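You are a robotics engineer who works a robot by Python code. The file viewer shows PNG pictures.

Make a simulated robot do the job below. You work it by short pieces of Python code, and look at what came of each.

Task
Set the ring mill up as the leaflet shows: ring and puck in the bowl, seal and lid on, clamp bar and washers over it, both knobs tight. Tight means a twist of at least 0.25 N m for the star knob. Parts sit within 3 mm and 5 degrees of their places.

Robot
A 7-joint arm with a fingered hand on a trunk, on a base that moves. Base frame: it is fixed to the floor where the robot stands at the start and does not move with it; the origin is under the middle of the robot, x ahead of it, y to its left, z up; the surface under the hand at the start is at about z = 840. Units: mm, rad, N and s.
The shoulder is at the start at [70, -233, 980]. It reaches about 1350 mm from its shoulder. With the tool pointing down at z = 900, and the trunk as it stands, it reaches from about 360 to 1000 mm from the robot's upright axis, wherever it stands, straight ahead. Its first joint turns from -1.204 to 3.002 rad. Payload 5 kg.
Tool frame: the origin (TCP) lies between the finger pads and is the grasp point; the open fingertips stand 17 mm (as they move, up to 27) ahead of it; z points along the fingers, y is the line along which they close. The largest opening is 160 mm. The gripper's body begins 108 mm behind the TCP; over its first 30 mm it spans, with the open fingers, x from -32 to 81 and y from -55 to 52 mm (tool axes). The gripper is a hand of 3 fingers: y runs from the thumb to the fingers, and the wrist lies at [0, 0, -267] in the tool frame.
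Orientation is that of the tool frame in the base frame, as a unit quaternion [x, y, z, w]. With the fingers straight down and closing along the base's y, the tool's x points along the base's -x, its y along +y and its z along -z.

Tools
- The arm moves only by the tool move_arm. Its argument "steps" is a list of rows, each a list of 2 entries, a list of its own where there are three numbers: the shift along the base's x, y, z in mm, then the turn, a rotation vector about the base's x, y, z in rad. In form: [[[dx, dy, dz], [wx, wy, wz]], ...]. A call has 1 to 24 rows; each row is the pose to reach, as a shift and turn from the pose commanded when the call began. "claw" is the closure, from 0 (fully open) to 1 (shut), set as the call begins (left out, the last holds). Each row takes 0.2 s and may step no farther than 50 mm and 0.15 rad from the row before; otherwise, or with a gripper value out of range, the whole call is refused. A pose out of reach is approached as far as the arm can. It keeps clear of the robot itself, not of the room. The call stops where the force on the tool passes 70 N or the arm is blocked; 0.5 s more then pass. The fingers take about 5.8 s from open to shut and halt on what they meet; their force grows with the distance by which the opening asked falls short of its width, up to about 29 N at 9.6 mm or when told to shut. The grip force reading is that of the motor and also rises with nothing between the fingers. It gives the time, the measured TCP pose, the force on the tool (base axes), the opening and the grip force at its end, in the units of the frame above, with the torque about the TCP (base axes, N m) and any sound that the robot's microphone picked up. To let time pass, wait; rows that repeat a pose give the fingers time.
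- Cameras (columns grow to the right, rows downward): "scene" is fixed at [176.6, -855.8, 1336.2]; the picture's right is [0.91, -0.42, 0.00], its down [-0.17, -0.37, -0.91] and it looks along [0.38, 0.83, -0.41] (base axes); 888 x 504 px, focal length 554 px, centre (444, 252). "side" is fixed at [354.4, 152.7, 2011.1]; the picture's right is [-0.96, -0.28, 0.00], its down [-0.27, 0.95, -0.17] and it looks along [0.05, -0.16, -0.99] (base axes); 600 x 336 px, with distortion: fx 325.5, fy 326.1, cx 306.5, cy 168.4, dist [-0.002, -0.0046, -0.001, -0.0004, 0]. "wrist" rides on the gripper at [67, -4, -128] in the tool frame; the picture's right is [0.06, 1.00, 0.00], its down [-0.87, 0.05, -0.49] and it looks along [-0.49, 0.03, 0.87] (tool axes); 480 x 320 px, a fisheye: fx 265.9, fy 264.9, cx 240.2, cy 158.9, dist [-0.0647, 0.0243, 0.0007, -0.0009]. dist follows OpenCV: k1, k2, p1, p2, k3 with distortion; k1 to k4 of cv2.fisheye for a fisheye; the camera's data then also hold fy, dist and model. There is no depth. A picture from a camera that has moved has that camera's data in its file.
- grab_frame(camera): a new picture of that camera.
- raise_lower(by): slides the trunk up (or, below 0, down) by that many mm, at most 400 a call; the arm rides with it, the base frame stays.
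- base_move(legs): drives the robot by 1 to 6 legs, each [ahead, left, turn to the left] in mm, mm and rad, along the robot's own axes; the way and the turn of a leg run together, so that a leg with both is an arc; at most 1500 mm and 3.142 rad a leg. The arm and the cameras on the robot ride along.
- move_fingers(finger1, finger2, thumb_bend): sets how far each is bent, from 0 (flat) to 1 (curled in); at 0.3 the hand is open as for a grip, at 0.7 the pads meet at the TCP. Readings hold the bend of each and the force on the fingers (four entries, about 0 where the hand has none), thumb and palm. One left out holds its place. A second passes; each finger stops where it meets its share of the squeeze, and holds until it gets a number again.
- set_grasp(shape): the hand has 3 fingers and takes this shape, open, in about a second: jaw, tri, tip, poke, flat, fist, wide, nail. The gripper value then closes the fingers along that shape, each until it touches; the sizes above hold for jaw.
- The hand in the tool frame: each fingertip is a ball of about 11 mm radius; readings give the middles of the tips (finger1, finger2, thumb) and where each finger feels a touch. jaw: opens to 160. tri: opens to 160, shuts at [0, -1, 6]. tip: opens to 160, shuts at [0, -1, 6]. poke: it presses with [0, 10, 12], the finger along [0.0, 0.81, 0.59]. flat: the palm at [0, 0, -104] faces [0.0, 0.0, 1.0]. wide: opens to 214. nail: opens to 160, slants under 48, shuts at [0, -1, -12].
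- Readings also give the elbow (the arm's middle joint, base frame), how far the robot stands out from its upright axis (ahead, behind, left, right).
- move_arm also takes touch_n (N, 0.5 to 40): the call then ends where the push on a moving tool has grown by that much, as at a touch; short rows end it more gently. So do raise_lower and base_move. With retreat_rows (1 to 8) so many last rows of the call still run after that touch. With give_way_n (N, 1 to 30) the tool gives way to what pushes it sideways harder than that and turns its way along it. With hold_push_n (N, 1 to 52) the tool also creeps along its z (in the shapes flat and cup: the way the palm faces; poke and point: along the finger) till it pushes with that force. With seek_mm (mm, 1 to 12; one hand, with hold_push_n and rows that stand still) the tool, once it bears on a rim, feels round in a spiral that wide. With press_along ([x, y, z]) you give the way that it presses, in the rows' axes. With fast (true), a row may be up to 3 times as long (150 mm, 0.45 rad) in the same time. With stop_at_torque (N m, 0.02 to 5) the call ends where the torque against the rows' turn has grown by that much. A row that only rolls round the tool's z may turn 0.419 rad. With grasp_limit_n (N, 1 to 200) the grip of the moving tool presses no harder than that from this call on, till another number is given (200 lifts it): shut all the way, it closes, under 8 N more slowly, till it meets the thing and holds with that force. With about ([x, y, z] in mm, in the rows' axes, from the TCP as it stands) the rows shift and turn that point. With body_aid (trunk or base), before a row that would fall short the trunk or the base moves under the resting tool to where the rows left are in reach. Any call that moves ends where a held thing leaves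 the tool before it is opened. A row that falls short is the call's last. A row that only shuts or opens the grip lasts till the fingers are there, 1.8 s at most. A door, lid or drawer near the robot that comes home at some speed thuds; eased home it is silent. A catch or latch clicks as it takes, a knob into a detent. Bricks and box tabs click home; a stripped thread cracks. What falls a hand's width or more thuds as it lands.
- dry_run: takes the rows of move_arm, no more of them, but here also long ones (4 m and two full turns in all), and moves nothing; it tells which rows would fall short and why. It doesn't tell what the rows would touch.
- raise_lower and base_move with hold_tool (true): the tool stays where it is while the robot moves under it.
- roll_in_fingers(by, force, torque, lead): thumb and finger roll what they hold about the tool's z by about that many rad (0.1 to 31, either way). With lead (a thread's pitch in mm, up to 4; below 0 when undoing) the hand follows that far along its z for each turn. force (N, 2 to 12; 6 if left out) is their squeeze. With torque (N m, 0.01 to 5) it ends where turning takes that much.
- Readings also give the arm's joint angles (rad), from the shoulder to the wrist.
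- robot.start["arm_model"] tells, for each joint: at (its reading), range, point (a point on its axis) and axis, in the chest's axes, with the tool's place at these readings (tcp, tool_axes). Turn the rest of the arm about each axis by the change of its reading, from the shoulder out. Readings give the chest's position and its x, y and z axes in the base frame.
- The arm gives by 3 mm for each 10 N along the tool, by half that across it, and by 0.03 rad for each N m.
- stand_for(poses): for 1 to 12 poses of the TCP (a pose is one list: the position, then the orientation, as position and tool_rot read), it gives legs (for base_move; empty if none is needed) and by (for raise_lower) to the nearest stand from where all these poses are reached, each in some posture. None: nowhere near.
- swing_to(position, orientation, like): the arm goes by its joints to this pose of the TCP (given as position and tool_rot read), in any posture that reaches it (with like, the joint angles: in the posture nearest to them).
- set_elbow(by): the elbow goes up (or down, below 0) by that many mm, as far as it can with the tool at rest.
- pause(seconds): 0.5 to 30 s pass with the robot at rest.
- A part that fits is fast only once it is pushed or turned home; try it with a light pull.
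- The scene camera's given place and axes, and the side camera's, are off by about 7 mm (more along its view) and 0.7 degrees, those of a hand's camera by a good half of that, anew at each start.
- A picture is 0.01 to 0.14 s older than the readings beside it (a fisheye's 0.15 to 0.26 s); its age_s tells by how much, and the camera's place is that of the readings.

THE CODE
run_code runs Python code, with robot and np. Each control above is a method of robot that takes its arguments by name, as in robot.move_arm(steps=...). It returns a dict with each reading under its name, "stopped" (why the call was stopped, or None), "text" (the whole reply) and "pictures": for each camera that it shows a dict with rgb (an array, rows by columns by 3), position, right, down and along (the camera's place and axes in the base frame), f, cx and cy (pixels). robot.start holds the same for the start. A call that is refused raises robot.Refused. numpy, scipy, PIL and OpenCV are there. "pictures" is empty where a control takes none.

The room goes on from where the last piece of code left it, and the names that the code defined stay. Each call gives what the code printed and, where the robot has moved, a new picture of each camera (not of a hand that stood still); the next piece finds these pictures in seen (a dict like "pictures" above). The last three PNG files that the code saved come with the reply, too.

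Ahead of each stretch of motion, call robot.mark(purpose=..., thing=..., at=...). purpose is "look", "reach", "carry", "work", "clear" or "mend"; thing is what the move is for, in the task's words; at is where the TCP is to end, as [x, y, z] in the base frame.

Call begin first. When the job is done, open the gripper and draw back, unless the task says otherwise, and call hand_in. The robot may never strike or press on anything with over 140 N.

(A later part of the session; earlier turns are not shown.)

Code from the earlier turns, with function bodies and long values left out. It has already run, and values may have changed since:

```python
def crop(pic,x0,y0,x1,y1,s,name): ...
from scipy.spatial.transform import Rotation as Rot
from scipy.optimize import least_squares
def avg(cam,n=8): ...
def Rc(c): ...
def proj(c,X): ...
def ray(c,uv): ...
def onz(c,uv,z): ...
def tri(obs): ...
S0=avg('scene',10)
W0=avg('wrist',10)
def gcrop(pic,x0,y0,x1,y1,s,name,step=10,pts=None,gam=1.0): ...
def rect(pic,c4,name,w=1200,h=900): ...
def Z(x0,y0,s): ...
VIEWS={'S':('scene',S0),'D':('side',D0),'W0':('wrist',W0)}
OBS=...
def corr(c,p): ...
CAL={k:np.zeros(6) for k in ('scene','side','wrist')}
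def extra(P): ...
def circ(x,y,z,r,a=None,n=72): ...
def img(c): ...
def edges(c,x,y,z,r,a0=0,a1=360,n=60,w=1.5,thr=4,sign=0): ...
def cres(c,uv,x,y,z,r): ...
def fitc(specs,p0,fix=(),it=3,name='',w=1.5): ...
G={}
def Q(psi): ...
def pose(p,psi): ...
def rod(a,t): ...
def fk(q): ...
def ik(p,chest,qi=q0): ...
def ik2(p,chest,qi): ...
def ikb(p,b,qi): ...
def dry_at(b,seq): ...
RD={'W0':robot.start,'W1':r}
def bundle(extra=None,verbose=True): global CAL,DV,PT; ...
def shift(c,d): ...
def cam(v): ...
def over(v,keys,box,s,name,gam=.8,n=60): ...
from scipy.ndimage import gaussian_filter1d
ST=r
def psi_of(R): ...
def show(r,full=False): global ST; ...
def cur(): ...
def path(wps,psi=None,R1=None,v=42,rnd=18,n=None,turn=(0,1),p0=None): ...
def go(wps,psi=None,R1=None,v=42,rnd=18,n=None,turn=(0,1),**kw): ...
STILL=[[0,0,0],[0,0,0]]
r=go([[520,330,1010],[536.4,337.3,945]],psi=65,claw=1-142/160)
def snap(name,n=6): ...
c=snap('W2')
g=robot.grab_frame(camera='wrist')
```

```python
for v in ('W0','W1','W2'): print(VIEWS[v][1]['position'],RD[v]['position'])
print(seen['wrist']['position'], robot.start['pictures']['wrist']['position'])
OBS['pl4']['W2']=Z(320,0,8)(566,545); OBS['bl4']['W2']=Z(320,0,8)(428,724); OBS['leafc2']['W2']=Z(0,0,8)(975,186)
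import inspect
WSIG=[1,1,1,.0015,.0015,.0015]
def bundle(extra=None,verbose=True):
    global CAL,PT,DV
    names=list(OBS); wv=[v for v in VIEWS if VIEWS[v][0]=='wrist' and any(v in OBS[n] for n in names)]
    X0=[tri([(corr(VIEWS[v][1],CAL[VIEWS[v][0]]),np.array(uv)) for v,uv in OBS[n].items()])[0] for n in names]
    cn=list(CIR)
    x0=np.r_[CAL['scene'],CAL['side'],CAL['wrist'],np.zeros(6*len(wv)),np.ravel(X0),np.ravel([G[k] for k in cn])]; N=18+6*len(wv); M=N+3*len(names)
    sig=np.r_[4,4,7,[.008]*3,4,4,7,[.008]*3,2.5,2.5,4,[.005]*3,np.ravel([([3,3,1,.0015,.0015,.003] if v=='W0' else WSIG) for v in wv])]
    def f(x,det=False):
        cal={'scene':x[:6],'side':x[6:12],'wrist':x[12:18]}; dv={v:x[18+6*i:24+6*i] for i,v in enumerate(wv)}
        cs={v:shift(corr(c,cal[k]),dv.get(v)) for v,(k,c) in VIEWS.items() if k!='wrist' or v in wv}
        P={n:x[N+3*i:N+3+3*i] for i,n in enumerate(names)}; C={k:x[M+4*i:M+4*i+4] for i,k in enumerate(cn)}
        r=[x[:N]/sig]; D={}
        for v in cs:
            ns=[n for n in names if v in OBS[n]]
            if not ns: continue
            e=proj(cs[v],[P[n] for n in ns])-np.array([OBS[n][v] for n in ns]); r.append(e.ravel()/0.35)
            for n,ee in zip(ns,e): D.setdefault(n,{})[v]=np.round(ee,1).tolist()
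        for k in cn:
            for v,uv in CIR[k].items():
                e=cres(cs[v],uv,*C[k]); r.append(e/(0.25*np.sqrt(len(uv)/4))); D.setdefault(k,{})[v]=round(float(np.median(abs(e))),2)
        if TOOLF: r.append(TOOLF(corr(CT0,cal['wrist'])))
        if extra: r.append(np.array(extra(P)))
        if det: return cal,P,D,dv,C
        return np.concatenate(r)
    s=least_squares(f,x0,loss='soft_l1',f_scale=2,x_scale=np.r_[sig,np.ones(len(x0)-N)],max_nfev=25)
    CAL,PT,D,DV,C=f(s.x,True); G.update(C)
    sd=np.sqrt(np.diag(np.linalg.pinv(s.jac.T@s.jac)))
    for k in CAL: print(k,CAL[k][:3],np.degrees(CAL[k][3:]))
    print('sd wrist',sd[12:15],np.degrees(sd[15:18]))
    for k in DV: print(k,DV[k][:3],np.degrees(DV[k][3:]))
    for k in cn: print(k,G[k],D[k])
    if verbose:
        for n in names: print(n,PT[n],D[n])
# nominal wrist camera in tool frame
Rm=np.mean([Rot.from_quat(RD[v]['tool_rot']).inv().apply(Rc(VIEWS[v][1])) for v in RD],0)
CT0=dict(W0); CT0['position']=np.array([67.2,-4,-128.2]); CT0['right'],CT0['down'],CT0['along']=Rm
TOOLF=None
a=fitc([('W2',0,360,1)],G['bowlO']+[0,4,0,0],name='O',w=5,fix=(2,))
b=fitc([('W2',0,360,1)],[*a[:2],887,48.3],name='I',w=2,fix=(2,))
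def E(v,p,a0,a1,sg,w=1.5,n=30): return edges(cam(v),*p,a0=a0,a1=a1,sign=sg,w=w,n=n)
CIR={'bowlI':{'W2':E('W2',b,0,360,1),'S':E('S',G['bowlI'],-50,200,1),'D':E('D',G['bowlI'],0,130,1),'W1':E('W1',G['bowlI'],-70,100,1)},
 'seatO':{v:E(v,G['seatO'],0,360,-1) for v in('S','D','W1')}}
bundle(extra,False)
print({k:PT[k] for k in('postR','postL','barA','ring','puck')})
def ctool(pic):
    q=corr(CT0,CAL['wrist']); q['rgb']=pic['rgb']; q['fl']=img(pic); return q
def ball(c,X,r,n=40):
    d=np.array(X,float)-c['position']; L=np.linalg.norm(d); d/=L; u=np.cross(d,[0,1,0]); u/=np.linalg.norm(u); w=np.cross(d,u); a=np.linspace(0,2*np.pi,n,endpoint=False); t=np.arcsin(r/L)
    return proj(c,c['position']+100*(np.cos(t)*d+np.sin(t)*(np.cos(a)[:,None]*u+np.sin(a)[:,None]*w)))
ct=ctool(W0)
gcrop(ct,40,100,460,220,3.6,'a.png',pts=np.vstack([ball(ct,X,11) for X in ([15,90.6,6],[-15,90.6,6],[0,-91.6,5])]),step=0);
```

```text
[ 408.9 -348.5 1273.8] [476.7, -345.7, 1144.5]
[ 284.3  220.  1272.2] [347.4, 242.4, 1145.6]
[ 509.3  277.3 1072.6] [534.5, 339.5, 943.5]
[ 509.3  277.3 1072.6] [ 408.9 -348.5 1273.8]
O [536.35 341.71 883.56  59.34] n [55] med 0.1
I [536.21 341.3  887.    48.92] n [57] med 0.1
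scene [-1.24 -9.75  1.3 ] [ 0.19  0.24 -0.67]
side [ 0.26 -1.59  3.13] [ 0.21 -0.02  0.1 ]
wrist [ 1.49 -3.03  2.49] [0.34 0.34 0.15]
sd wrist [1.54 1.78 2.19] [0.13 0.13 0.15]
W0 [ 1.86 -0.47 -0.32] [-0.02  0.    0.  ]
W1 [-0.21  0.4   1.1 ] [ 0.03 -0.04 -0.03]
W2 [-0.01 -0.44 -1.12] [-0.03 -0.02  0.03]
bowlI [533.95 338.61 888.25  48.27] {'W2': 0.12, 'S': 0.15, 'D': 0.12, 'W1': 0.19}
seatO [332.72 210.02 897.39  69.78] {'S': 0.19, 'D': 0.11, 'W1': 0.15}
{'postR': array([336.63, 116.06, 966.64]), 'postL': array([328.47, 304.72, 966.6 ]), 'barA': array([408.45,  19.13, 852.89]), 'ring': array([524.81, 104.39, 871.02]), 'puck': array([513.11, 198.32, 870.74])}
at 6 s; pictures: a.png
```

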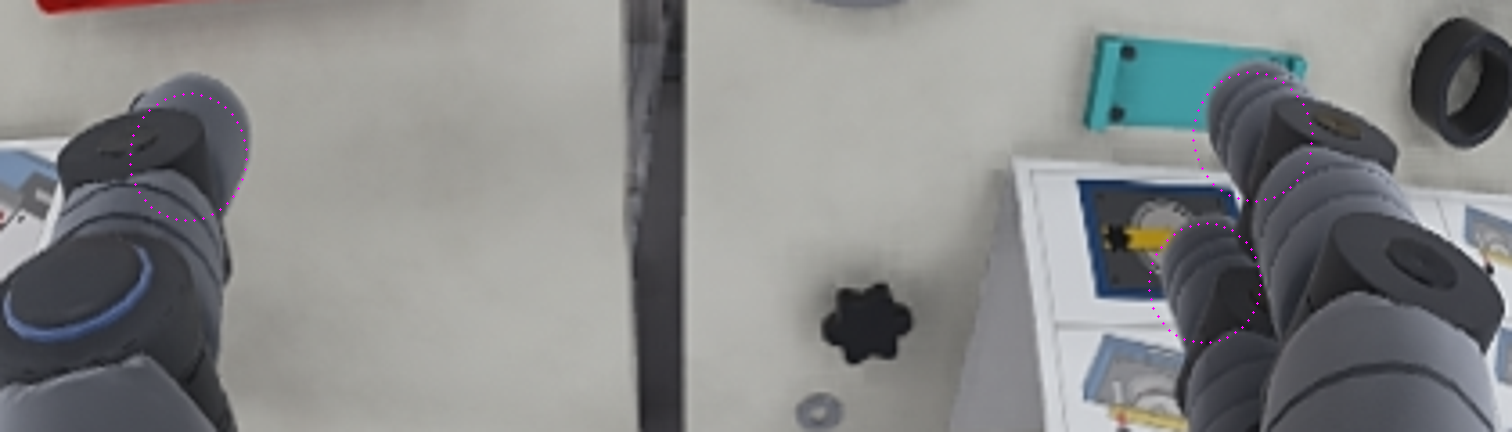

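```python
MOUNT=np.array([67.2,-4,-128.2]); U,_,Vt=np.linalg.svd(Rm); Rm=U@Vt
def meas(r):
    p=np.array(r['position']); R=Rot.from_quat(r['tool_rot'])
    c=r['pictures'].get('wrist') or robot.grab_frame(camera='wrist')['pictures']['wrist']
    R2=Rot.from_matrix(Rc(c).T@Rm); p2=np.array(c['position'])-R2.apply(MOUNT)
    return (p+p2)/2, Rot.concatenate([R,R2]).mean()
# dead-reckoned commanded pose
pa,Ra=meas(RD['W1']); pb,Rb_=meas(ST)
CP=(pa+np.array([536.4,337.3,945])-np.array(RD['W1']['position'])+pb)/2
CR=Rot.concatenate([Q(65)*Rot.from_quat(RD['W1']['tool_rot']).inv()*Ra,Rb_]).mean()
print(pa,pb,CP,psi_of(CR))
def cur(): return CP.copy(),CR
LOG=[]
def mv(rows,k=0.25,**kw):
    global CP,CR,MP,MR
    r=robot.move_arm(steps=rows,**kw); show(r)
    MP,MR=meas(r)
    p=CP+np.array(rows[-1][0]); R=Rot.from_rotvec(rows[-1][1])*CR
    odd=r['stopped'] or any(a in kw for a in('hold_push_n','give_way_n','about'))
    print('   meas',MP,'psi %.2f'%psi_of(MR),'meas-cmd',MP-p,np.degrees((MR*R.inv()).as_rotvec()))
    if odd:
        print('   TEXT:',[l for l in r['text'].split('\n') if l.split(':')[0] not in robot.start])
        F=np.array(r['contact_force']); CP=MP-F*np.array([.15,.15,.3]); CR=MR
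    else:
        CP=p+k*(MP-p); CR=Rot.from_rotvec(k*(MR*R.inv()).as_rotvec())*R
    LOG.append((r['t'],MP,p,r['contact_force']))
    return r
def go(wps,psi=None,R1=None,v=42,rnd=18,n=None,turn=(0,1),**kw): return mv(path(wps,psi,R1,v,rnd,n,turn),**kw)
r=go([[534,338.7,878]],psi=65,v=20,claw=1-135/160)
r=mv([STILL],claw=1,k=0)
```

```text
[ 440.59  291.16 1044.98] [534.14 339.71 943.93] [581.87 362.88 894.15] 77.77081412833563
t 7.9 stop: None | p [486.3, 314.1, 929.1] psi 52.46 z [0.0036, 0.0018] F [0.2, -0.5, -0.1] M [0.01, -0.02, 0.01] w 132.6 g 0.1
   tips [[15.1, 77.7, 6.4], [-15.3, 77.1, 6.3], [-0.2, -79.3, 4.9]] ff [0.0, 0.0, 0.0, 0.0, 0.1, 0.1] bend [0.36, 0.36, 0.37] q [-0.464, 2.417, 0.74, 2.059, -1.241, 0.665, 0.449]
    {"joints allow a turn about the tool's z of": [2.443, -3.491]}
   meas [486.58 314.49 929.46] psi 52.44 meas-cmd [-47.42 -24.21  51.46] [  0.07  -0.2  -12.56]
t 13.4 stop: None | p [486.4, 314.2, 929.1] psi 52.46 z [0.0018, 0.0009] F [-0.1, 0.7, 1.2] M [-0.02, -0.01, -0.02] w 0.1 g 21.3
   tips [[15.5, 7.3, 6.2], [-15.4, 7.0, 5.8], [0.7, -9.4, 3.6]] ff [0.0, 0.1, 0.1, 0.0, 0.1, 0.1] bend [0.71, 0.71, 0.7] q [-0.464, 2.417, 0.74, 2.058, -1.241, 0.667, 0.447]
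    {'mean force': [-0.04, 0.04, 0.08], "joints allow a turn about the tool's z of": [2.443, -3.491]}
   meas [486.67 314.58 929.49] psi 52.45 meas-cmd [-35.47 -18.06  38.63] [ 0.01 -0.08 -9.41]
at 13 s; pictures: scene, wrist, side
```

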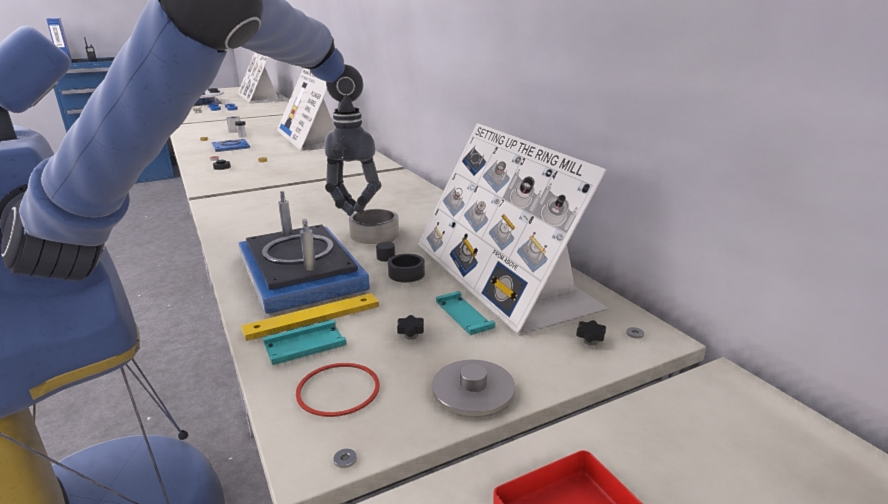

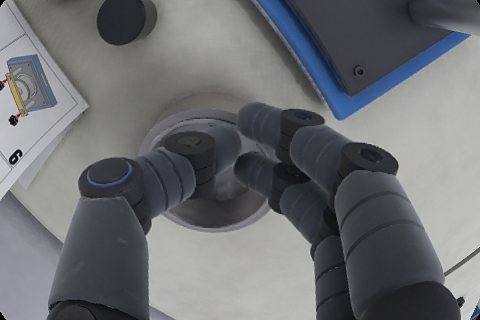

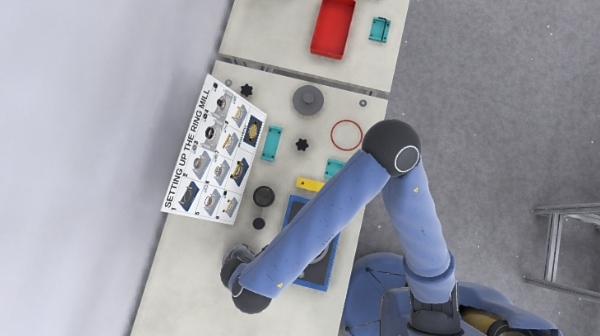

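```python
CP,CR=MP.copy(),MR
_mv=mv
def mv(rows,k=0.25,**kw):
    assert np.linalg.norm(CP-np.array(ST['position']))<10, 'pose estimate off'
    return _mv(rows,k,**kw)
c=snap('W3'); S3=avg('scene',6)
ct=ctool(c)
gcrop(ct,70,80,400,260,4,'a.png',pts=np.vstack([ball(ct,X,11) for X in ([15.2,7.2,6],[-15.2,7.2,6],[0,-9.4,4])]),step=0,gam=.6)
gcrop(S3,300,110,410,245,8,'b.png',gam=.6,step=0)
gcrop(c,0,0,480,160,3.2,'c.png',pts=proj(c,[PT[n] for n in PT]),step=0,gam=.7);
```

```text
at 13 s; pictures: a.png, b.png, c.png
```

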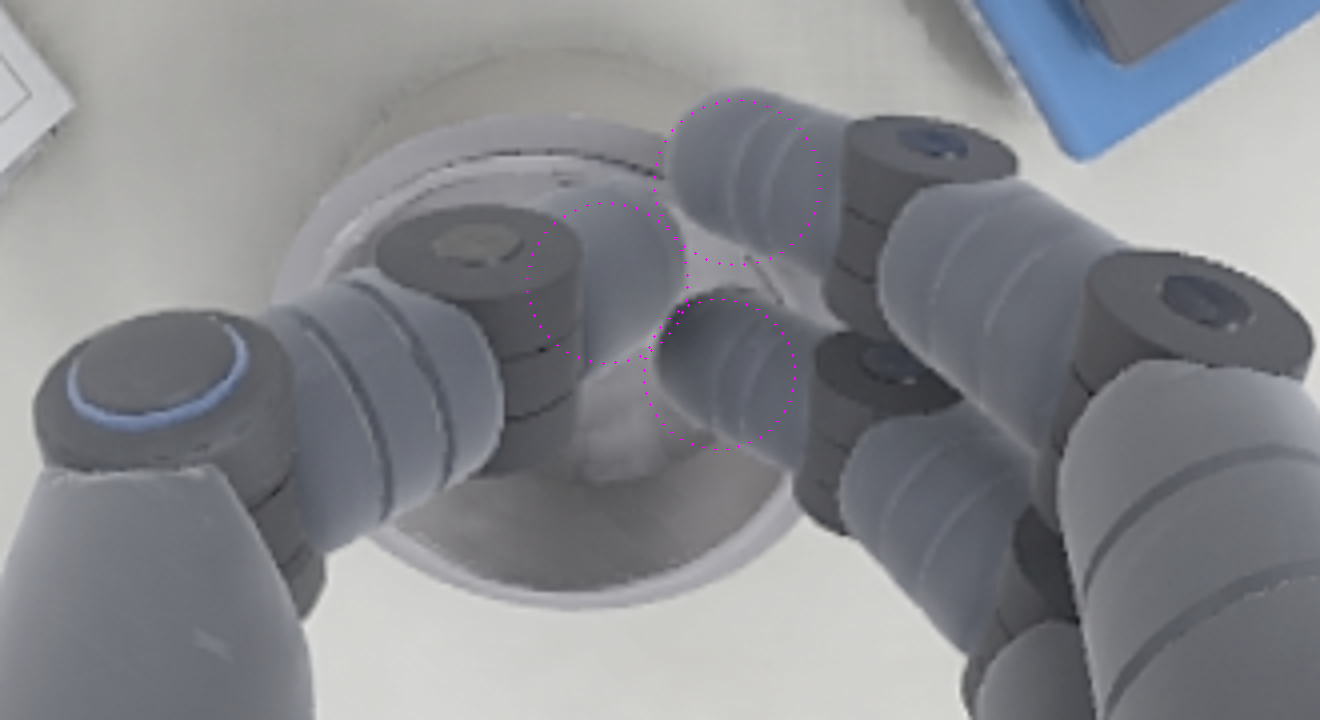

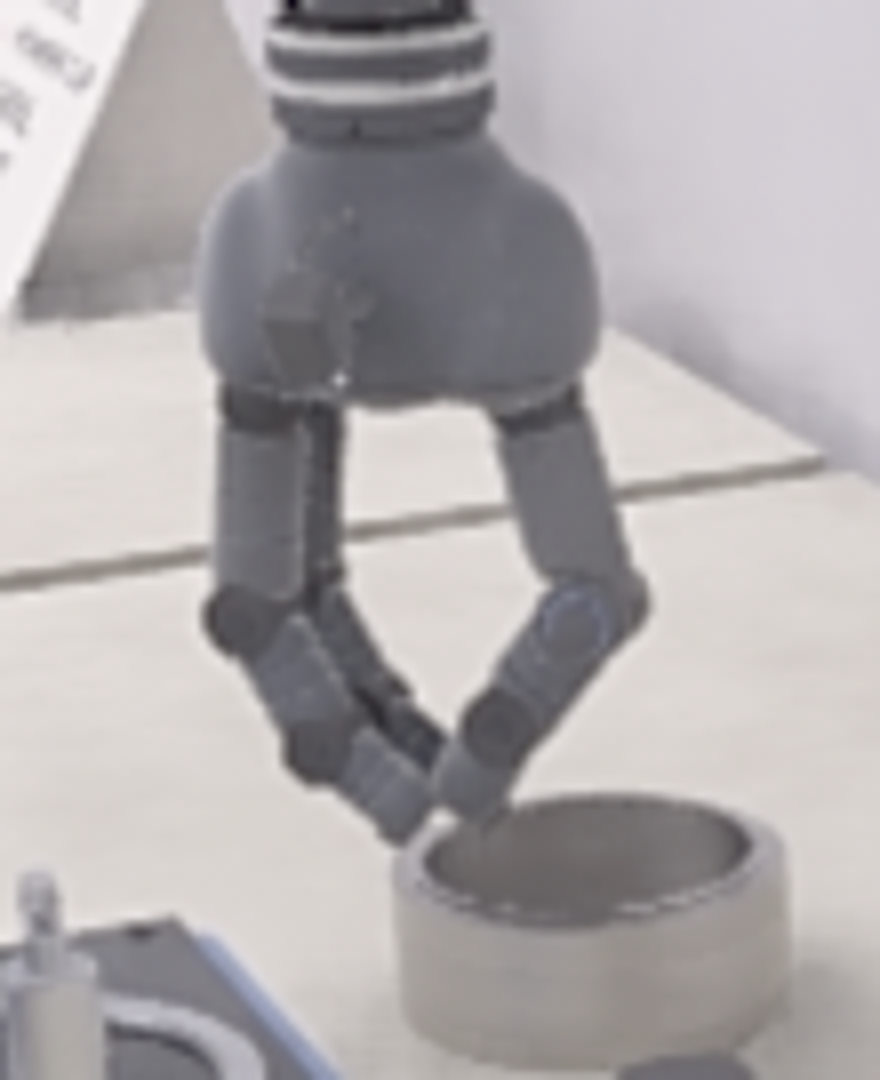

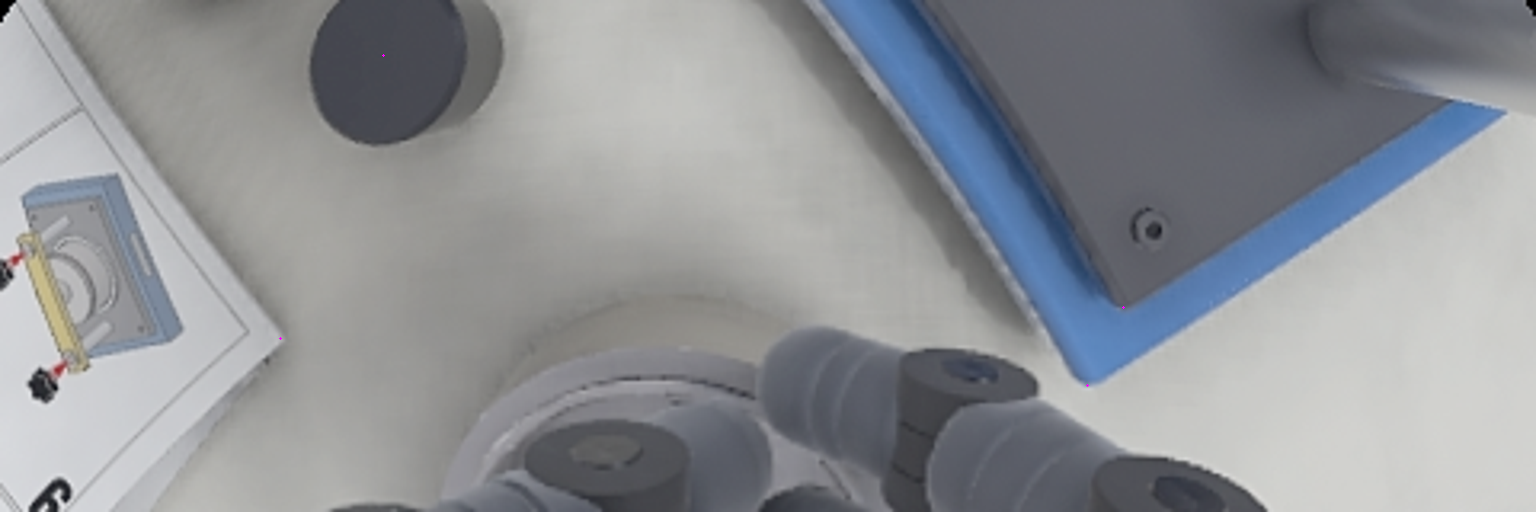

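```python
w=Z(0,0,3.2); OBS['pl4']['W3']=w(1126,309); OBS['bl4']['W3']=w(1089,388); OBS['leafc2']['W3']=w(284,340); OBS['puck']['W3']=w(389,58)
w=Z(70,80,4); TF=[(w(742,166),[15.2,7.2,6]),(w(726,360),[-15.2,7.2,6]),(w(609,270),[0,-9.4,4])]
TOOLF=lambda c: np.concatenate([(proj(c,X)[0]-uv)/1.2 for uv,X in TF])
CIR['bowlI']['W3']=E('W3',G['bowlI'],0,100,1,w=3)
bundle(extra,False)
robot.mark(purpose="mend",thing="bowl",at=[535,338,925])
bx,by=G['bowlI'][:2]
r=go([[bx,by,925]],psi=65,v=10,claw=1-140/160)
assert r['width']>132 and np.linalg.norm(MP-[bx,by,925])<4
robot.mark(purpose="reach",thing="bowl",at=[bx,by,872])
r=go([[bx,by,872]],psi=65,v=18)
```

```text
scene [ -0.28 -10.13   1.71] [ 0.13  0.26 -0.71]
side [-0.5  -1.97  1.79] [0.25 0.   0.09]
wrist [ 0.85 -0.79  2.13] [0.23 0.3  0.14]
sd wrist [0.49 0.52 1.89] [0.13 0.12 0.14]
W0 [ 1.85  0.53 -0.45] [-0.02 -0.01  0.02]
W1 [-0.57  1.08  1.43] [ 0.08 -0.07 -0.03]
W2 [ 0.03 -0.49 -1.19] [-0.01 -0.03  0.06]
W3 [ 0.19 -0.64 -0.12] [-0.09  0.04 -0.03]
bowlI [534.94 339.65 890.02  48.15] {'W2': 0.16, 'S': 0.12, 'D': 0.12, 'W1': 0.25, 'W3': 0.56}
seatO [333.69 210.99 898.76  69.82] {'S': 0.21, 'D': 0.12, 'W1': 0.15}
t 15.4 stop: None | p [535.4, 338.9, 925.6] psi 64.84 z [-0.0012, -0.0055] F [-0.6, 0.0, 0.1] M [-0.03, -0.01, 0.02] w 139.0 g 0.1
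   tips [[14.8, 79.6, 7.9], [-15.1, 80.5, 7.0], [-0.2, -82.8, 4.8]] ff [0.1, 0.0, 0.1, 0.1, 0.1, 0.1] bend [0.35, 0.35, 0.35] q [-0.531, 2.498, 0.724, 1.941, -1.206, 0.677, 0.194]
    {"joints allow a turn about the tool's z of": [2.793, -3.142]}
   meas [535.46 339.48 925.84] psi 64.82 meas-cmd [ 0.52 -0.17  0.84] [-0.3   0.05 -0.18]
t 16.9 stop: None | p [534.3, 338.9, 874.6] psi 64.84 z [0.0017, 0.0011] F [0.6, -0.4, 0.0] M [0.02, -0.01, 0.0] w 139.0 g 0.1
   tips [[14.8, 79.6, 7.9], [-15.1, 80.5, 7.0], [-0.2, -82.8, 4.8]] ff [0.0, 0.0, 0.1, 0.1, 0.1, 0.0] bend [0.35, 0.35, 0.35] q [-0.59, 2.468, 0.723, 1.988, -1.159, 0.593, 0.241]
    {"joints allow a turn about the tool's z of": [2.793, -3.142]}
   meas [534.73 339.11 874.35] psi 64.82 meas-cmd [-0.21 -0.54  2.35] [ 0.1  -0.11 -0.18]
at 17 s; pictures: scene, wrist, side
```

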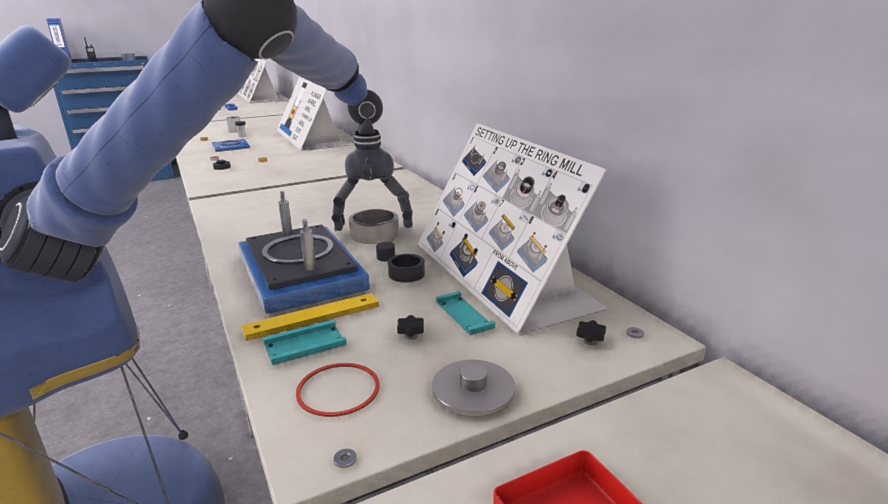

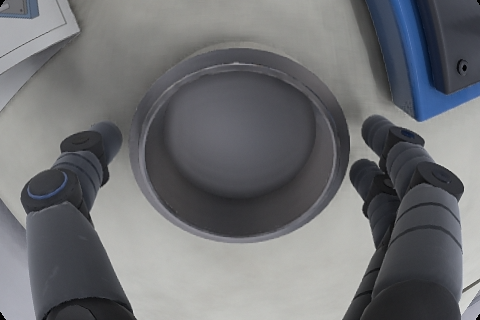

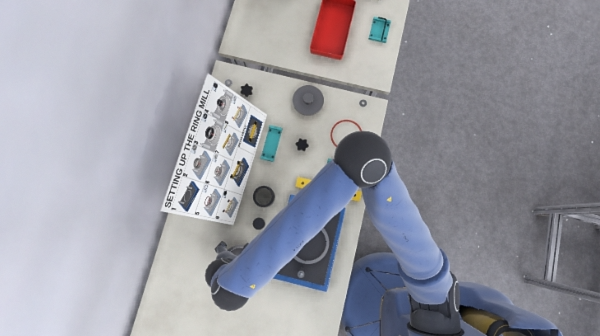

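```python
c=snap('W4')
bI=fitc([('W4',0,360,1)],G['bowlI'],name='I',w=5,fix=(3,))
bO=fitc([('W4',-50,190,1)],[*bI[:2],bI[2]-3.5,58.5],name='O',w=3)
bF=fitc([('W4',-20,150,-1)],[*bI[:2],bI[2]-38,bI[3]],name='F',w=3,fix=(0,1,3))
r=mv([STILL],claw=1,k=0.1)
over('W4',[bI,bO,bF],(110,30,370,260),5,'a.png',gam=.7)
```

```text
I [536.53 340.07 890.68  48.15] n [47] med 0.21
O [514.36 289.17 978.3   11.04] n [60] med 0.12
F [536.53 340.07 851.63  48.15] n [12] med 0.16
t 19.0 stop: None | p [534.3, 338.9, 874.7] psi 64.84 z [0.0006, 0.0028] F [0.2, -0.2, -0.6] M [-0.01, -0.05, 0.05] w 107.2 g 29.7
   tips [[15.4, 63.0, 7.1], [-14.7, 63.8, 6.5], [0.1, -68.4, 4.9]] ff [13.0, 13.9, 0.0, 0.0, 26.9, 0.0] bend [0.44, 0.43, 0.43] q [-0.59, 2.466, 0.723, 1.988, -1.159, 0.593, 0.239]
    {'mean force': [-0.11, 0.12, 0.2], 'touch': [[12.0, 55.0, 6.7], [-12.1, 55.6, 5.9], [0.7, -59.7, 2.9]], "joints allow a turn about the tool's z of": [2.793, -3.142]}
   meas [534.75 339.11 874.42] psi 64.85 meas-cmd [-0.14 -0.41  1.83] [ 0.14 -0.05 -0.11]
at 19 s; pictures: scene, wrist, side, a.png
```

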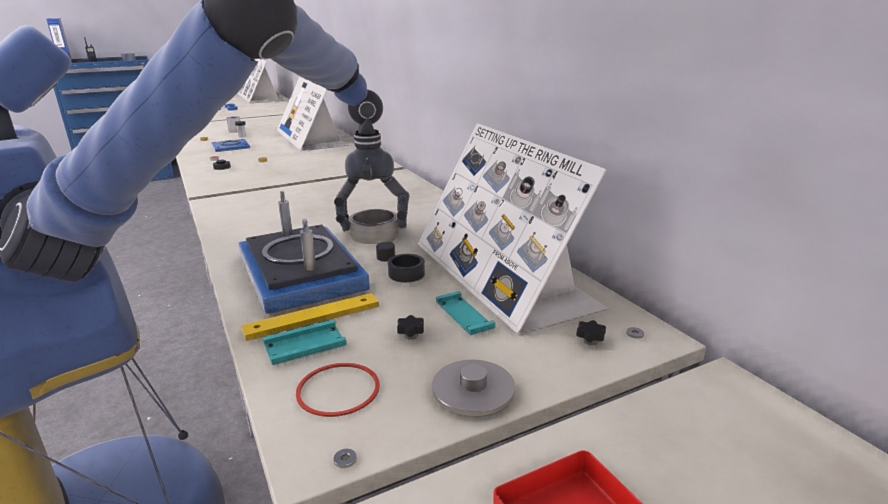

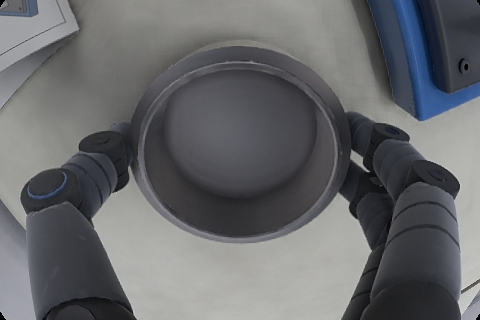

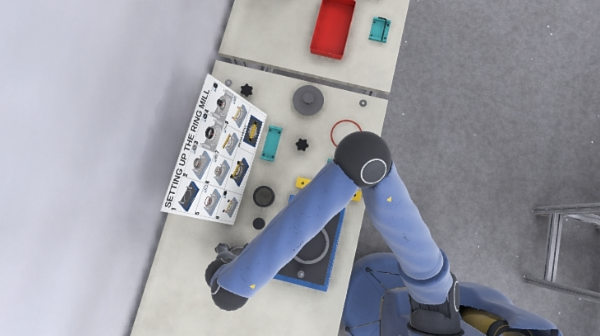

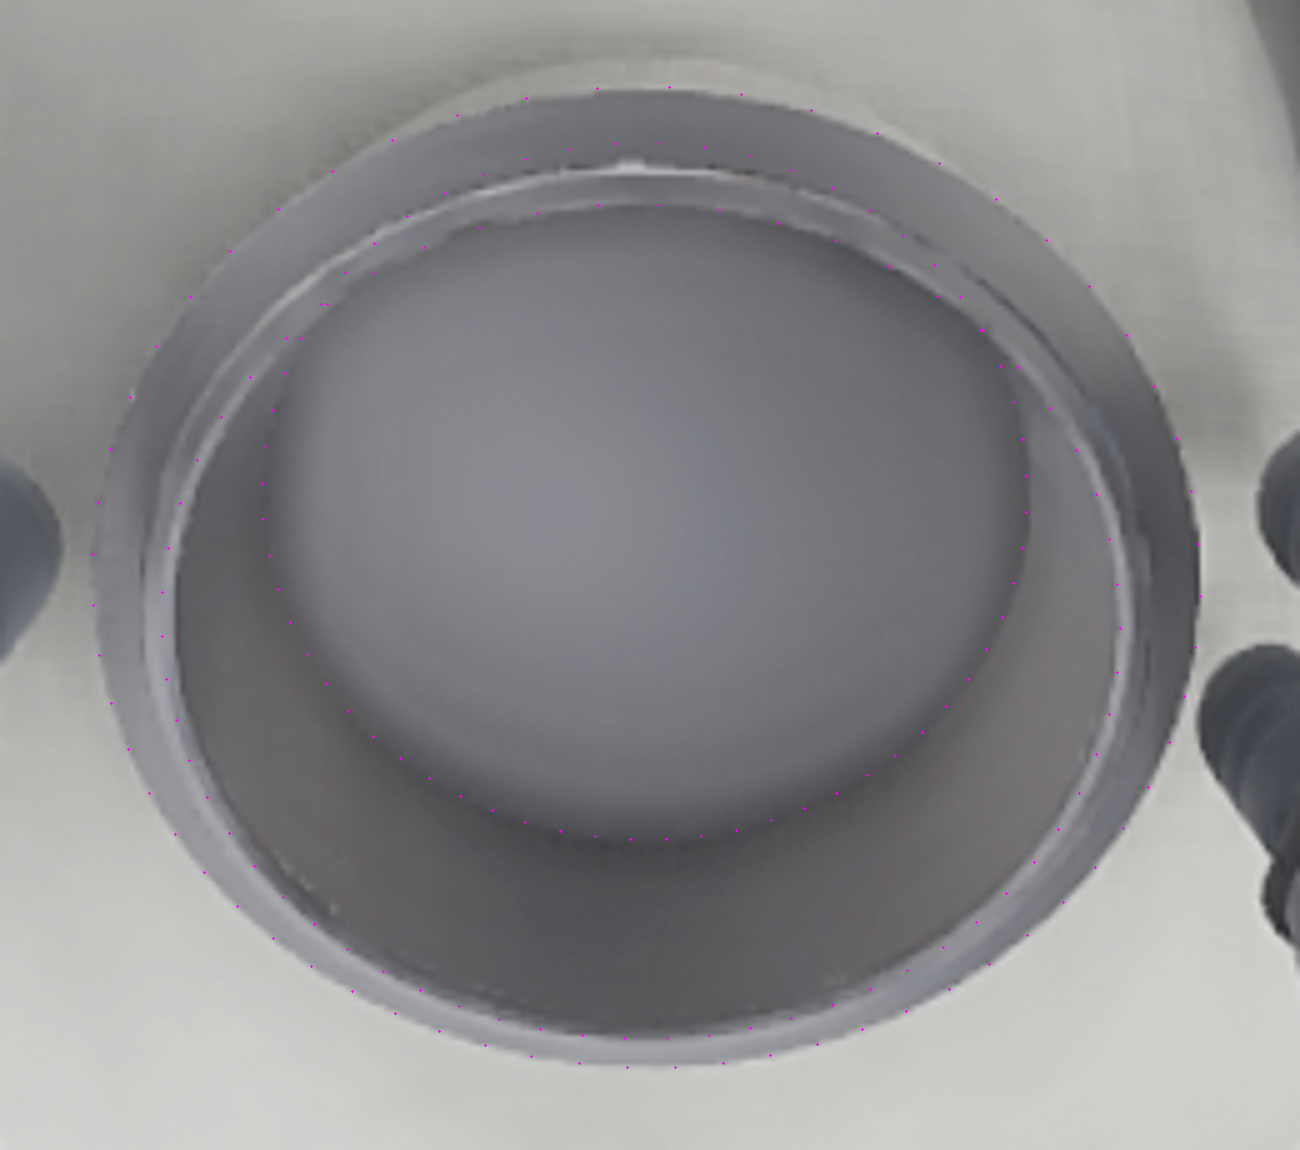

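```python
c=snap('W5'); ct=ctool(c)
def fit_tool(pic,p0,a0=0,a1=360,sg=1,w=3,fix=(3,),name='tool'):
    return fitc([(ctool(pic),a0,a1,sg)],p0,fix=fix,w=w,name=name)
bT=fit_tool(c,[0,-1.6,-16,48.2])
sx,sy=G['seatO'][:2]
robot.mark(purpose="carry",thing="bowl",at=[sx-1.6,sy,922])
r=go([[CP[0],CP[1],930],[490,250,950],[430,sy+4,950],[sx-1.6,sy,945]],psi=88,v=30,rnd=20,turn=(.2,.8))
```

```text
tool [ -0.61  -0.56 -17.29  48.2 ] n [48] med 0.2
t 22.0 stop: None | p [330.7, 210.7, 946.2] psi 87.73 z [0.0, 0.0] F [0.5, -0.4, -16.9] M [-0.04, 0.03, -0.02] w 106.5 g 29.0
   tips [[15.1, 62.4, 7.1], [-15.4, 62.9, 6.9], [-0.7, -67.8, 5.2]] ff [13.8, 15.2, 0.1, 0.0, 28.9, 0.0] bend [0.44, 0.44, 0.43] q [-0.026, 2.271, 0.503, 2.382, -1.25, 0.761, -0.141]
    {'touch': [[12.1, 55.7, 8.0], [-13.1, 55.9, 7.6], [1.0, -60.5, 1.8]], "joints allow a turn about the tool's z of": [3.142, -2.793]}
   meas [330.65 211.26 945.68] psi 87.73 meas-cmd [-1.44  0.27  0.68] [-0.02 -0.   -0.27]
at 22 s; pictures: scene, wrist, side
```

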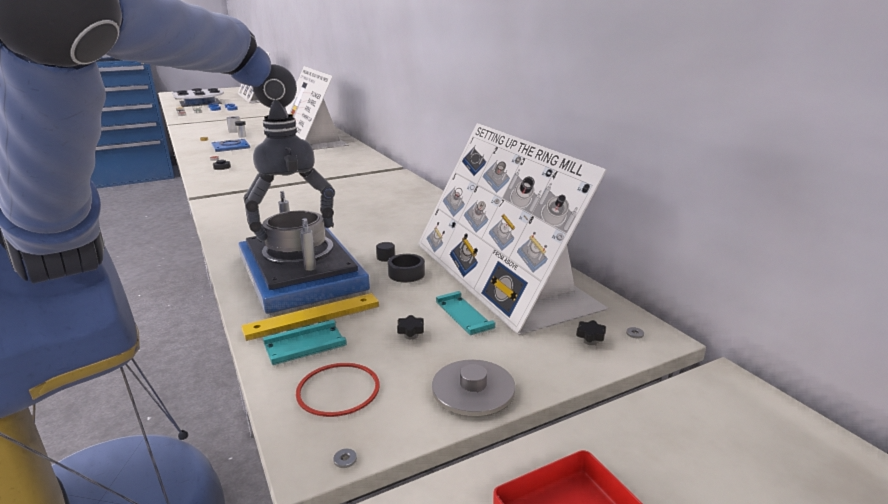

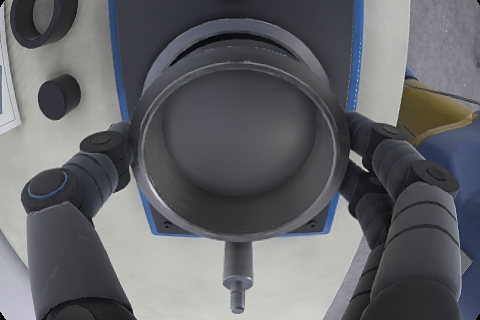

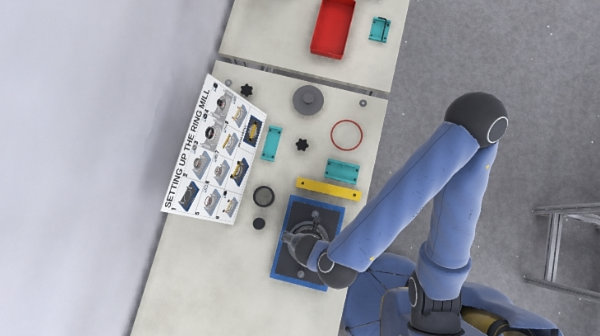

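```python
c=snap('W6'); S6=avg('scene',6)
bT=fit_tool(c,bT)
Bw=MP+MR.apply(bT[:3]); b=fitc([('W6',0,360,1)],[*Bw,48.2],fix=(3,),w=3,name='bowl')
s=fitc([('W6',-150,-35,-1)],G['seatO'],fix=(2,3),w=4,name='seat')
gcrop(c,90,0,390,320,4,'a.png',gam=.7,pts=np.vstack([proj(c,[PT[n] for n in PT]),proj(c,circ(*G['seatO'])),proj(c,circ(*b)),proj(c,circ(b[0],b[1],b[2]-48,58.5))]),step=0)
cs=corr(S6,CAL['scene'])
gcrop(cs,240,180,360,290,9,'b.png',gam=.7,pts=np.vstack([proj(cs,circ(*b)),proj(cs,circ(b[0],b[1],b[2]-48,58.5))]),step=0);
```

```text
tool [ -0.97  -0.67 -14.24  48.2 ] n [55] med 0.25
bowl [331.29 212.76 959.34  48.2 ] n [55] med 0.24
seat [333.55 210.37 898.76  69.82] n [60] med 0.2
at 22 s; pictures: a.png, b.png
```

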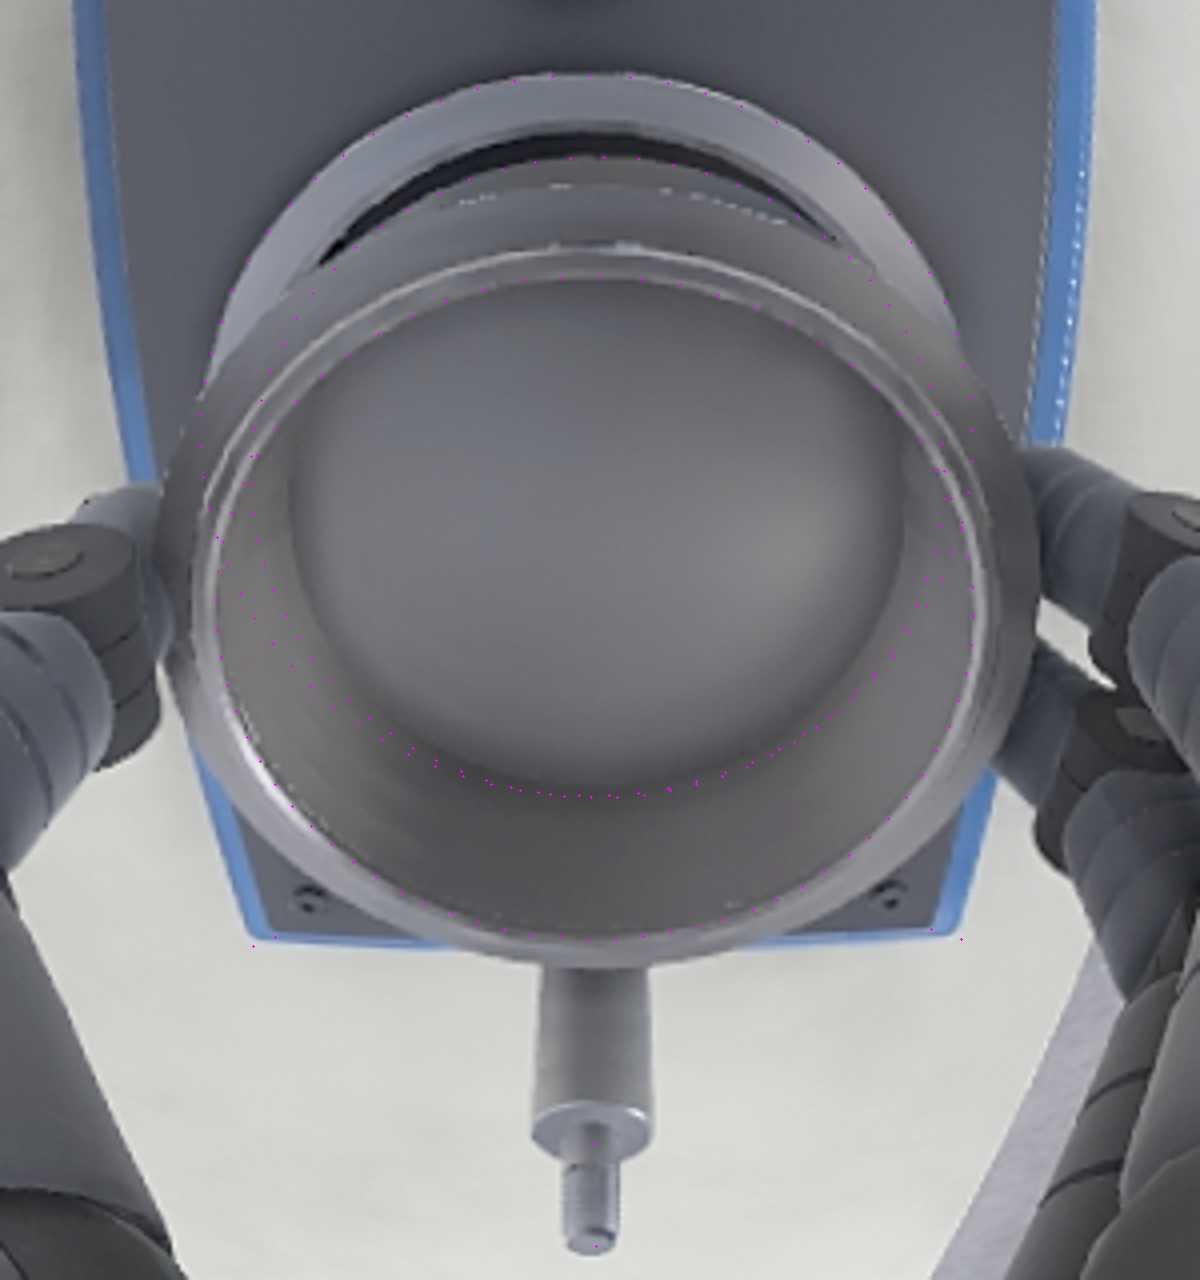

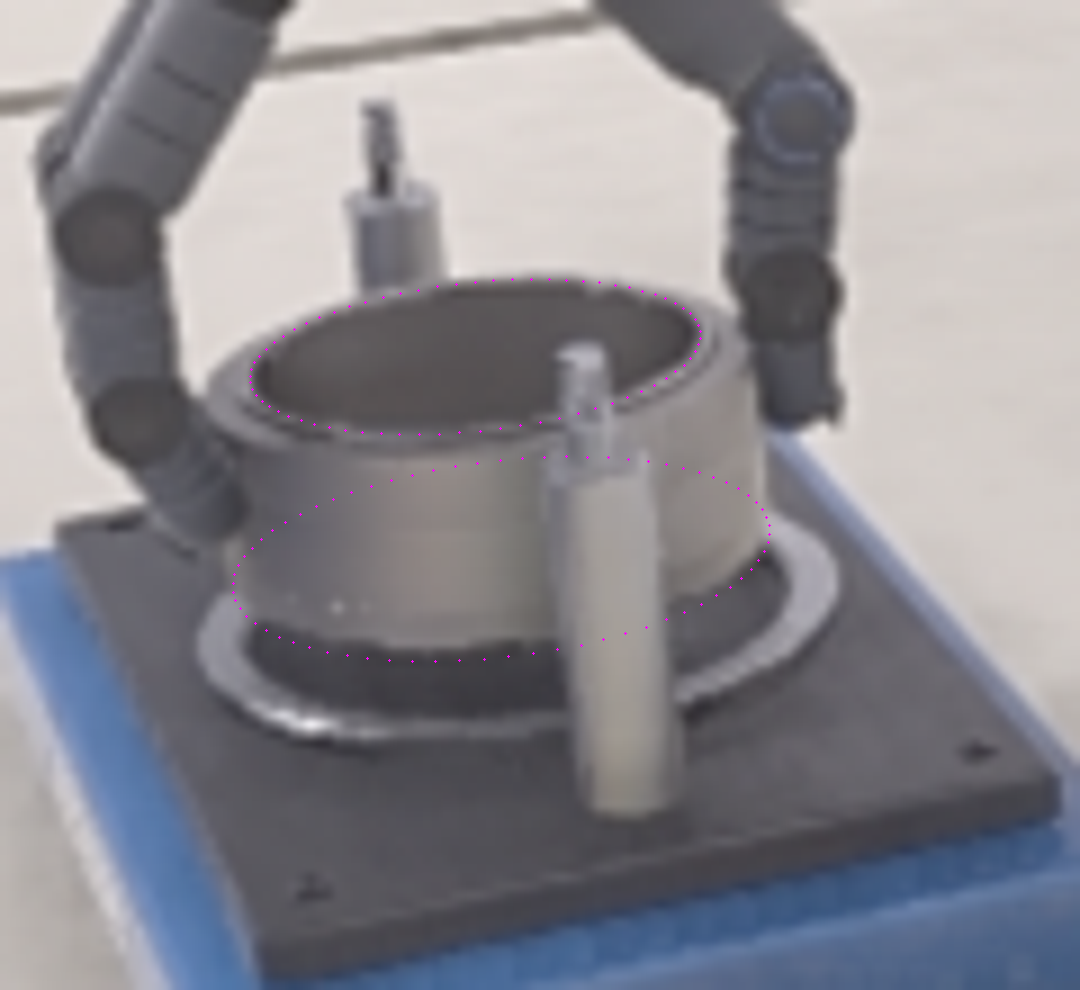

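```python
rows=[[[1.2,-1,-3],[0,0,0]],[[2.1,-1.8,-7],[0,0,0]]]+[[[2.1,-1.8,-z],[0,0,0]] for z in (10,12.5,15,17,19,21,22.5,24,25.5,27,28.5,30)]
r=mv(rows,touch_n=14)
c=snap('W7'); bT=fit_tool(c,bT)
b=fitc([('W7',0,360,1)],[*(MP+MR.apply(bT[:3])),48.2],fix=(3,),w=3,name='bowl')
s=fitc([('W7',-140,-40,-1)],G['seatO'],fix=(2,3),w=4,name='seat')
cs=corr(avg('scene',4),CAL['scene']); gcrop(cs,240,180,360,290,8,'b.png',gam=.7,step=0);
```

```text
t 24.7 stop: stopped in row 11: the force on the tool changed by as much as was asked; the commanded pose now lies on the row's line, as far along as the tool got | p [333.4, 209.2, 925.2] psi 87.65 z [-0.0014, 0.0014] F [0.0, -0.2, -14.1] M [-0.05, -0.02, 0.01] w 106.5 g 28.5
   tips [[15.1, 62.4, 7.1], [-15.4, 62.9, 6.9], [-0.7, -67.8, 5.2]] ff [13.9, 15.2, 0.0, 0.1, 28.7, 0.0] bend [0.44, 0.44, 0.43] q [-0.047, 2.255, 0.485, 2.4, -1.234, 0.719, -0.131]
    {'touch': [[12.6, 54.9, 7.3], [-13.2, 55.8, 7.2], [1.0, -60.0, 2.0]], "joints allow a turn about the tool's z of": [3.142, -2.793], 'stopped in row 11': "the force on the tool changed by as much as was asked; the commanded pose now lies on the row's line, as far along as the tool got"}
   meas [333.47 208.92 925.56] psi 87.71 meas-cmd [-0.36 -0.34 10.39] [ 0.1  -0.03 -0.22]
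   TEXT: ['touch: [[12.6, 54.9, 7.3], [-13.2, 55.8, 7.2], [1.0, -60.0, 2.0]]', "joints allow a turn about the tool's z of: [3.142, -2.793]", "stopped in row 11: the force on the tool changed by as much as was asked; the commanded pose now lies on the row's line, as far along as the tool got"]
tool [ -0.78  -0.68 -14.54  48.2 ] n [57] med 0.13
bowl [334.24 209.33 940.57  48.2 ] n [59] med 0.11
seat [334.14 210.64 898.76  69.82] n [60] med 0.11
at 25 s; pictures: scene, wrist, side, b.png
```

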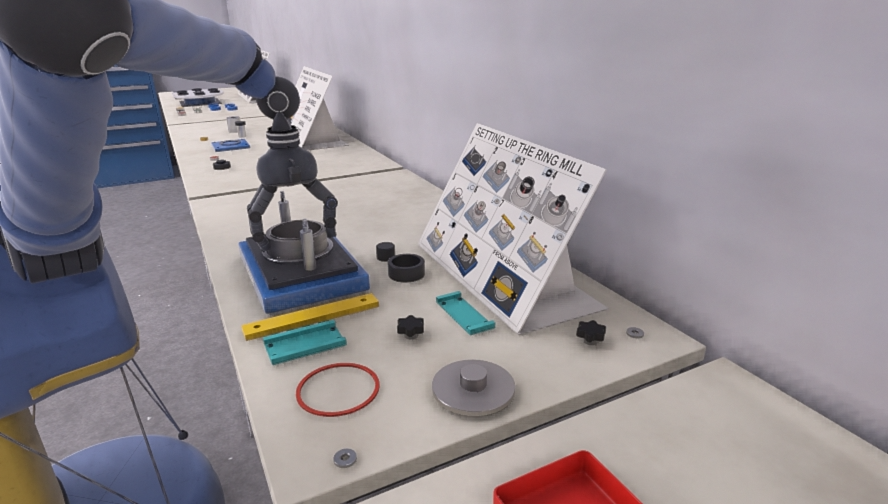

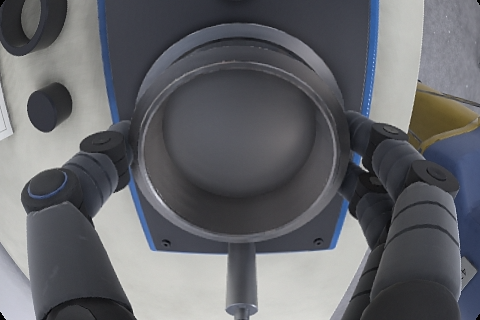

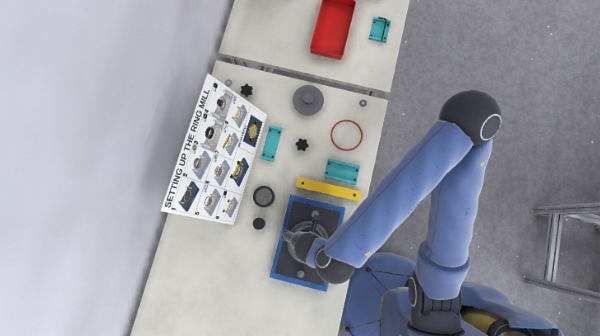

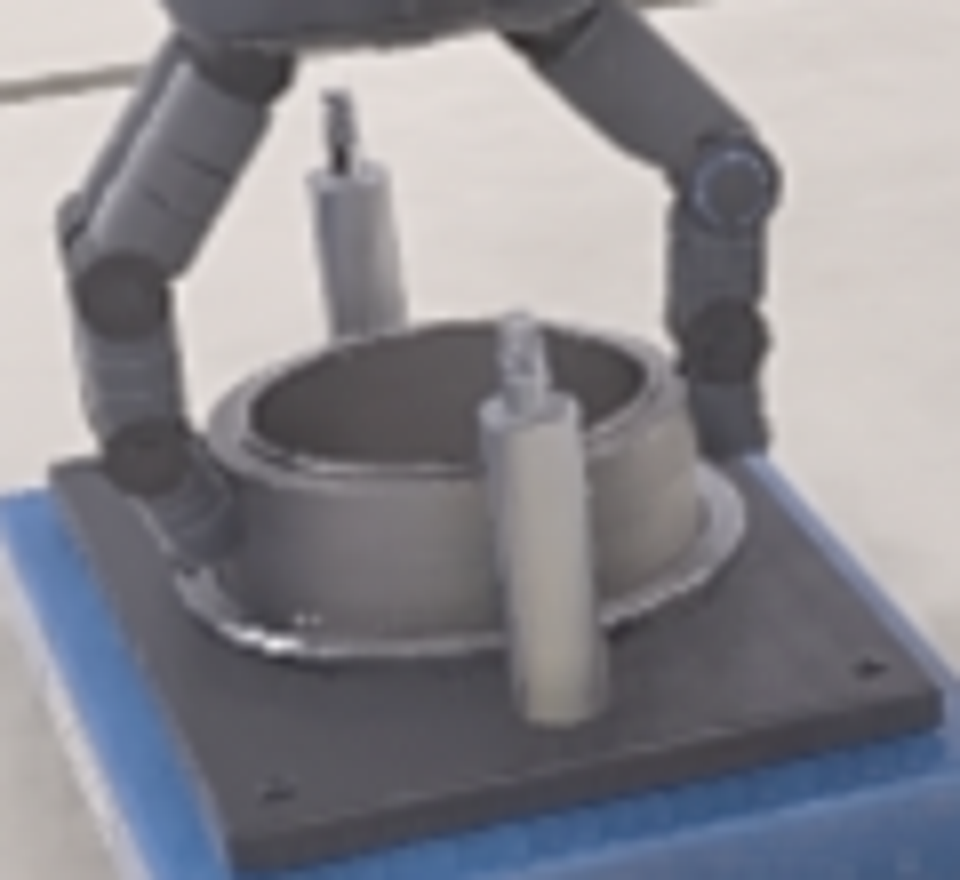

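```python
CP=MP.copy()
r=mv([[[0,.3,-1.5],[0,0,0]],[[0,.5,-3],[0,0,0]]],k=0)
```

```text
t 25.3 stop: None | p [334.0, 210.0, 925.4] psi 87.65 z [-0.0014, 0.0014] F [1.6, -3.5, -9.1] M [-0.03, 0.02, -0.05] w 106.5 g 28.9
   tips [[15.1, 62.4, 7.1], [-15.4, 62.9, 6.9], [-0.7, -67.8, 5.2]] ff [13.9, 14.7, 0.0, 0.0, 29.0, 0.0] bend [0.44, 0.44, 0.43] q [-0.049, 2.255, 0.487, 2.4, -1.232, 0.717, -0.127]
    {'touch': [[12.5, 55.6, 6.7], [-12.5, 56.4, 7.7], [1.0, -60.7, 2.1]], "joints allow a turn about the tool's z of": [3.142, -2.793]}
   meas [334.44 210.33 925.39] psi 87.69 meas-cmd [0.97 0.92 2.83] [ 0.03  0.02 -0.02]
at 25 s; pictures: scene, wrist, side
```

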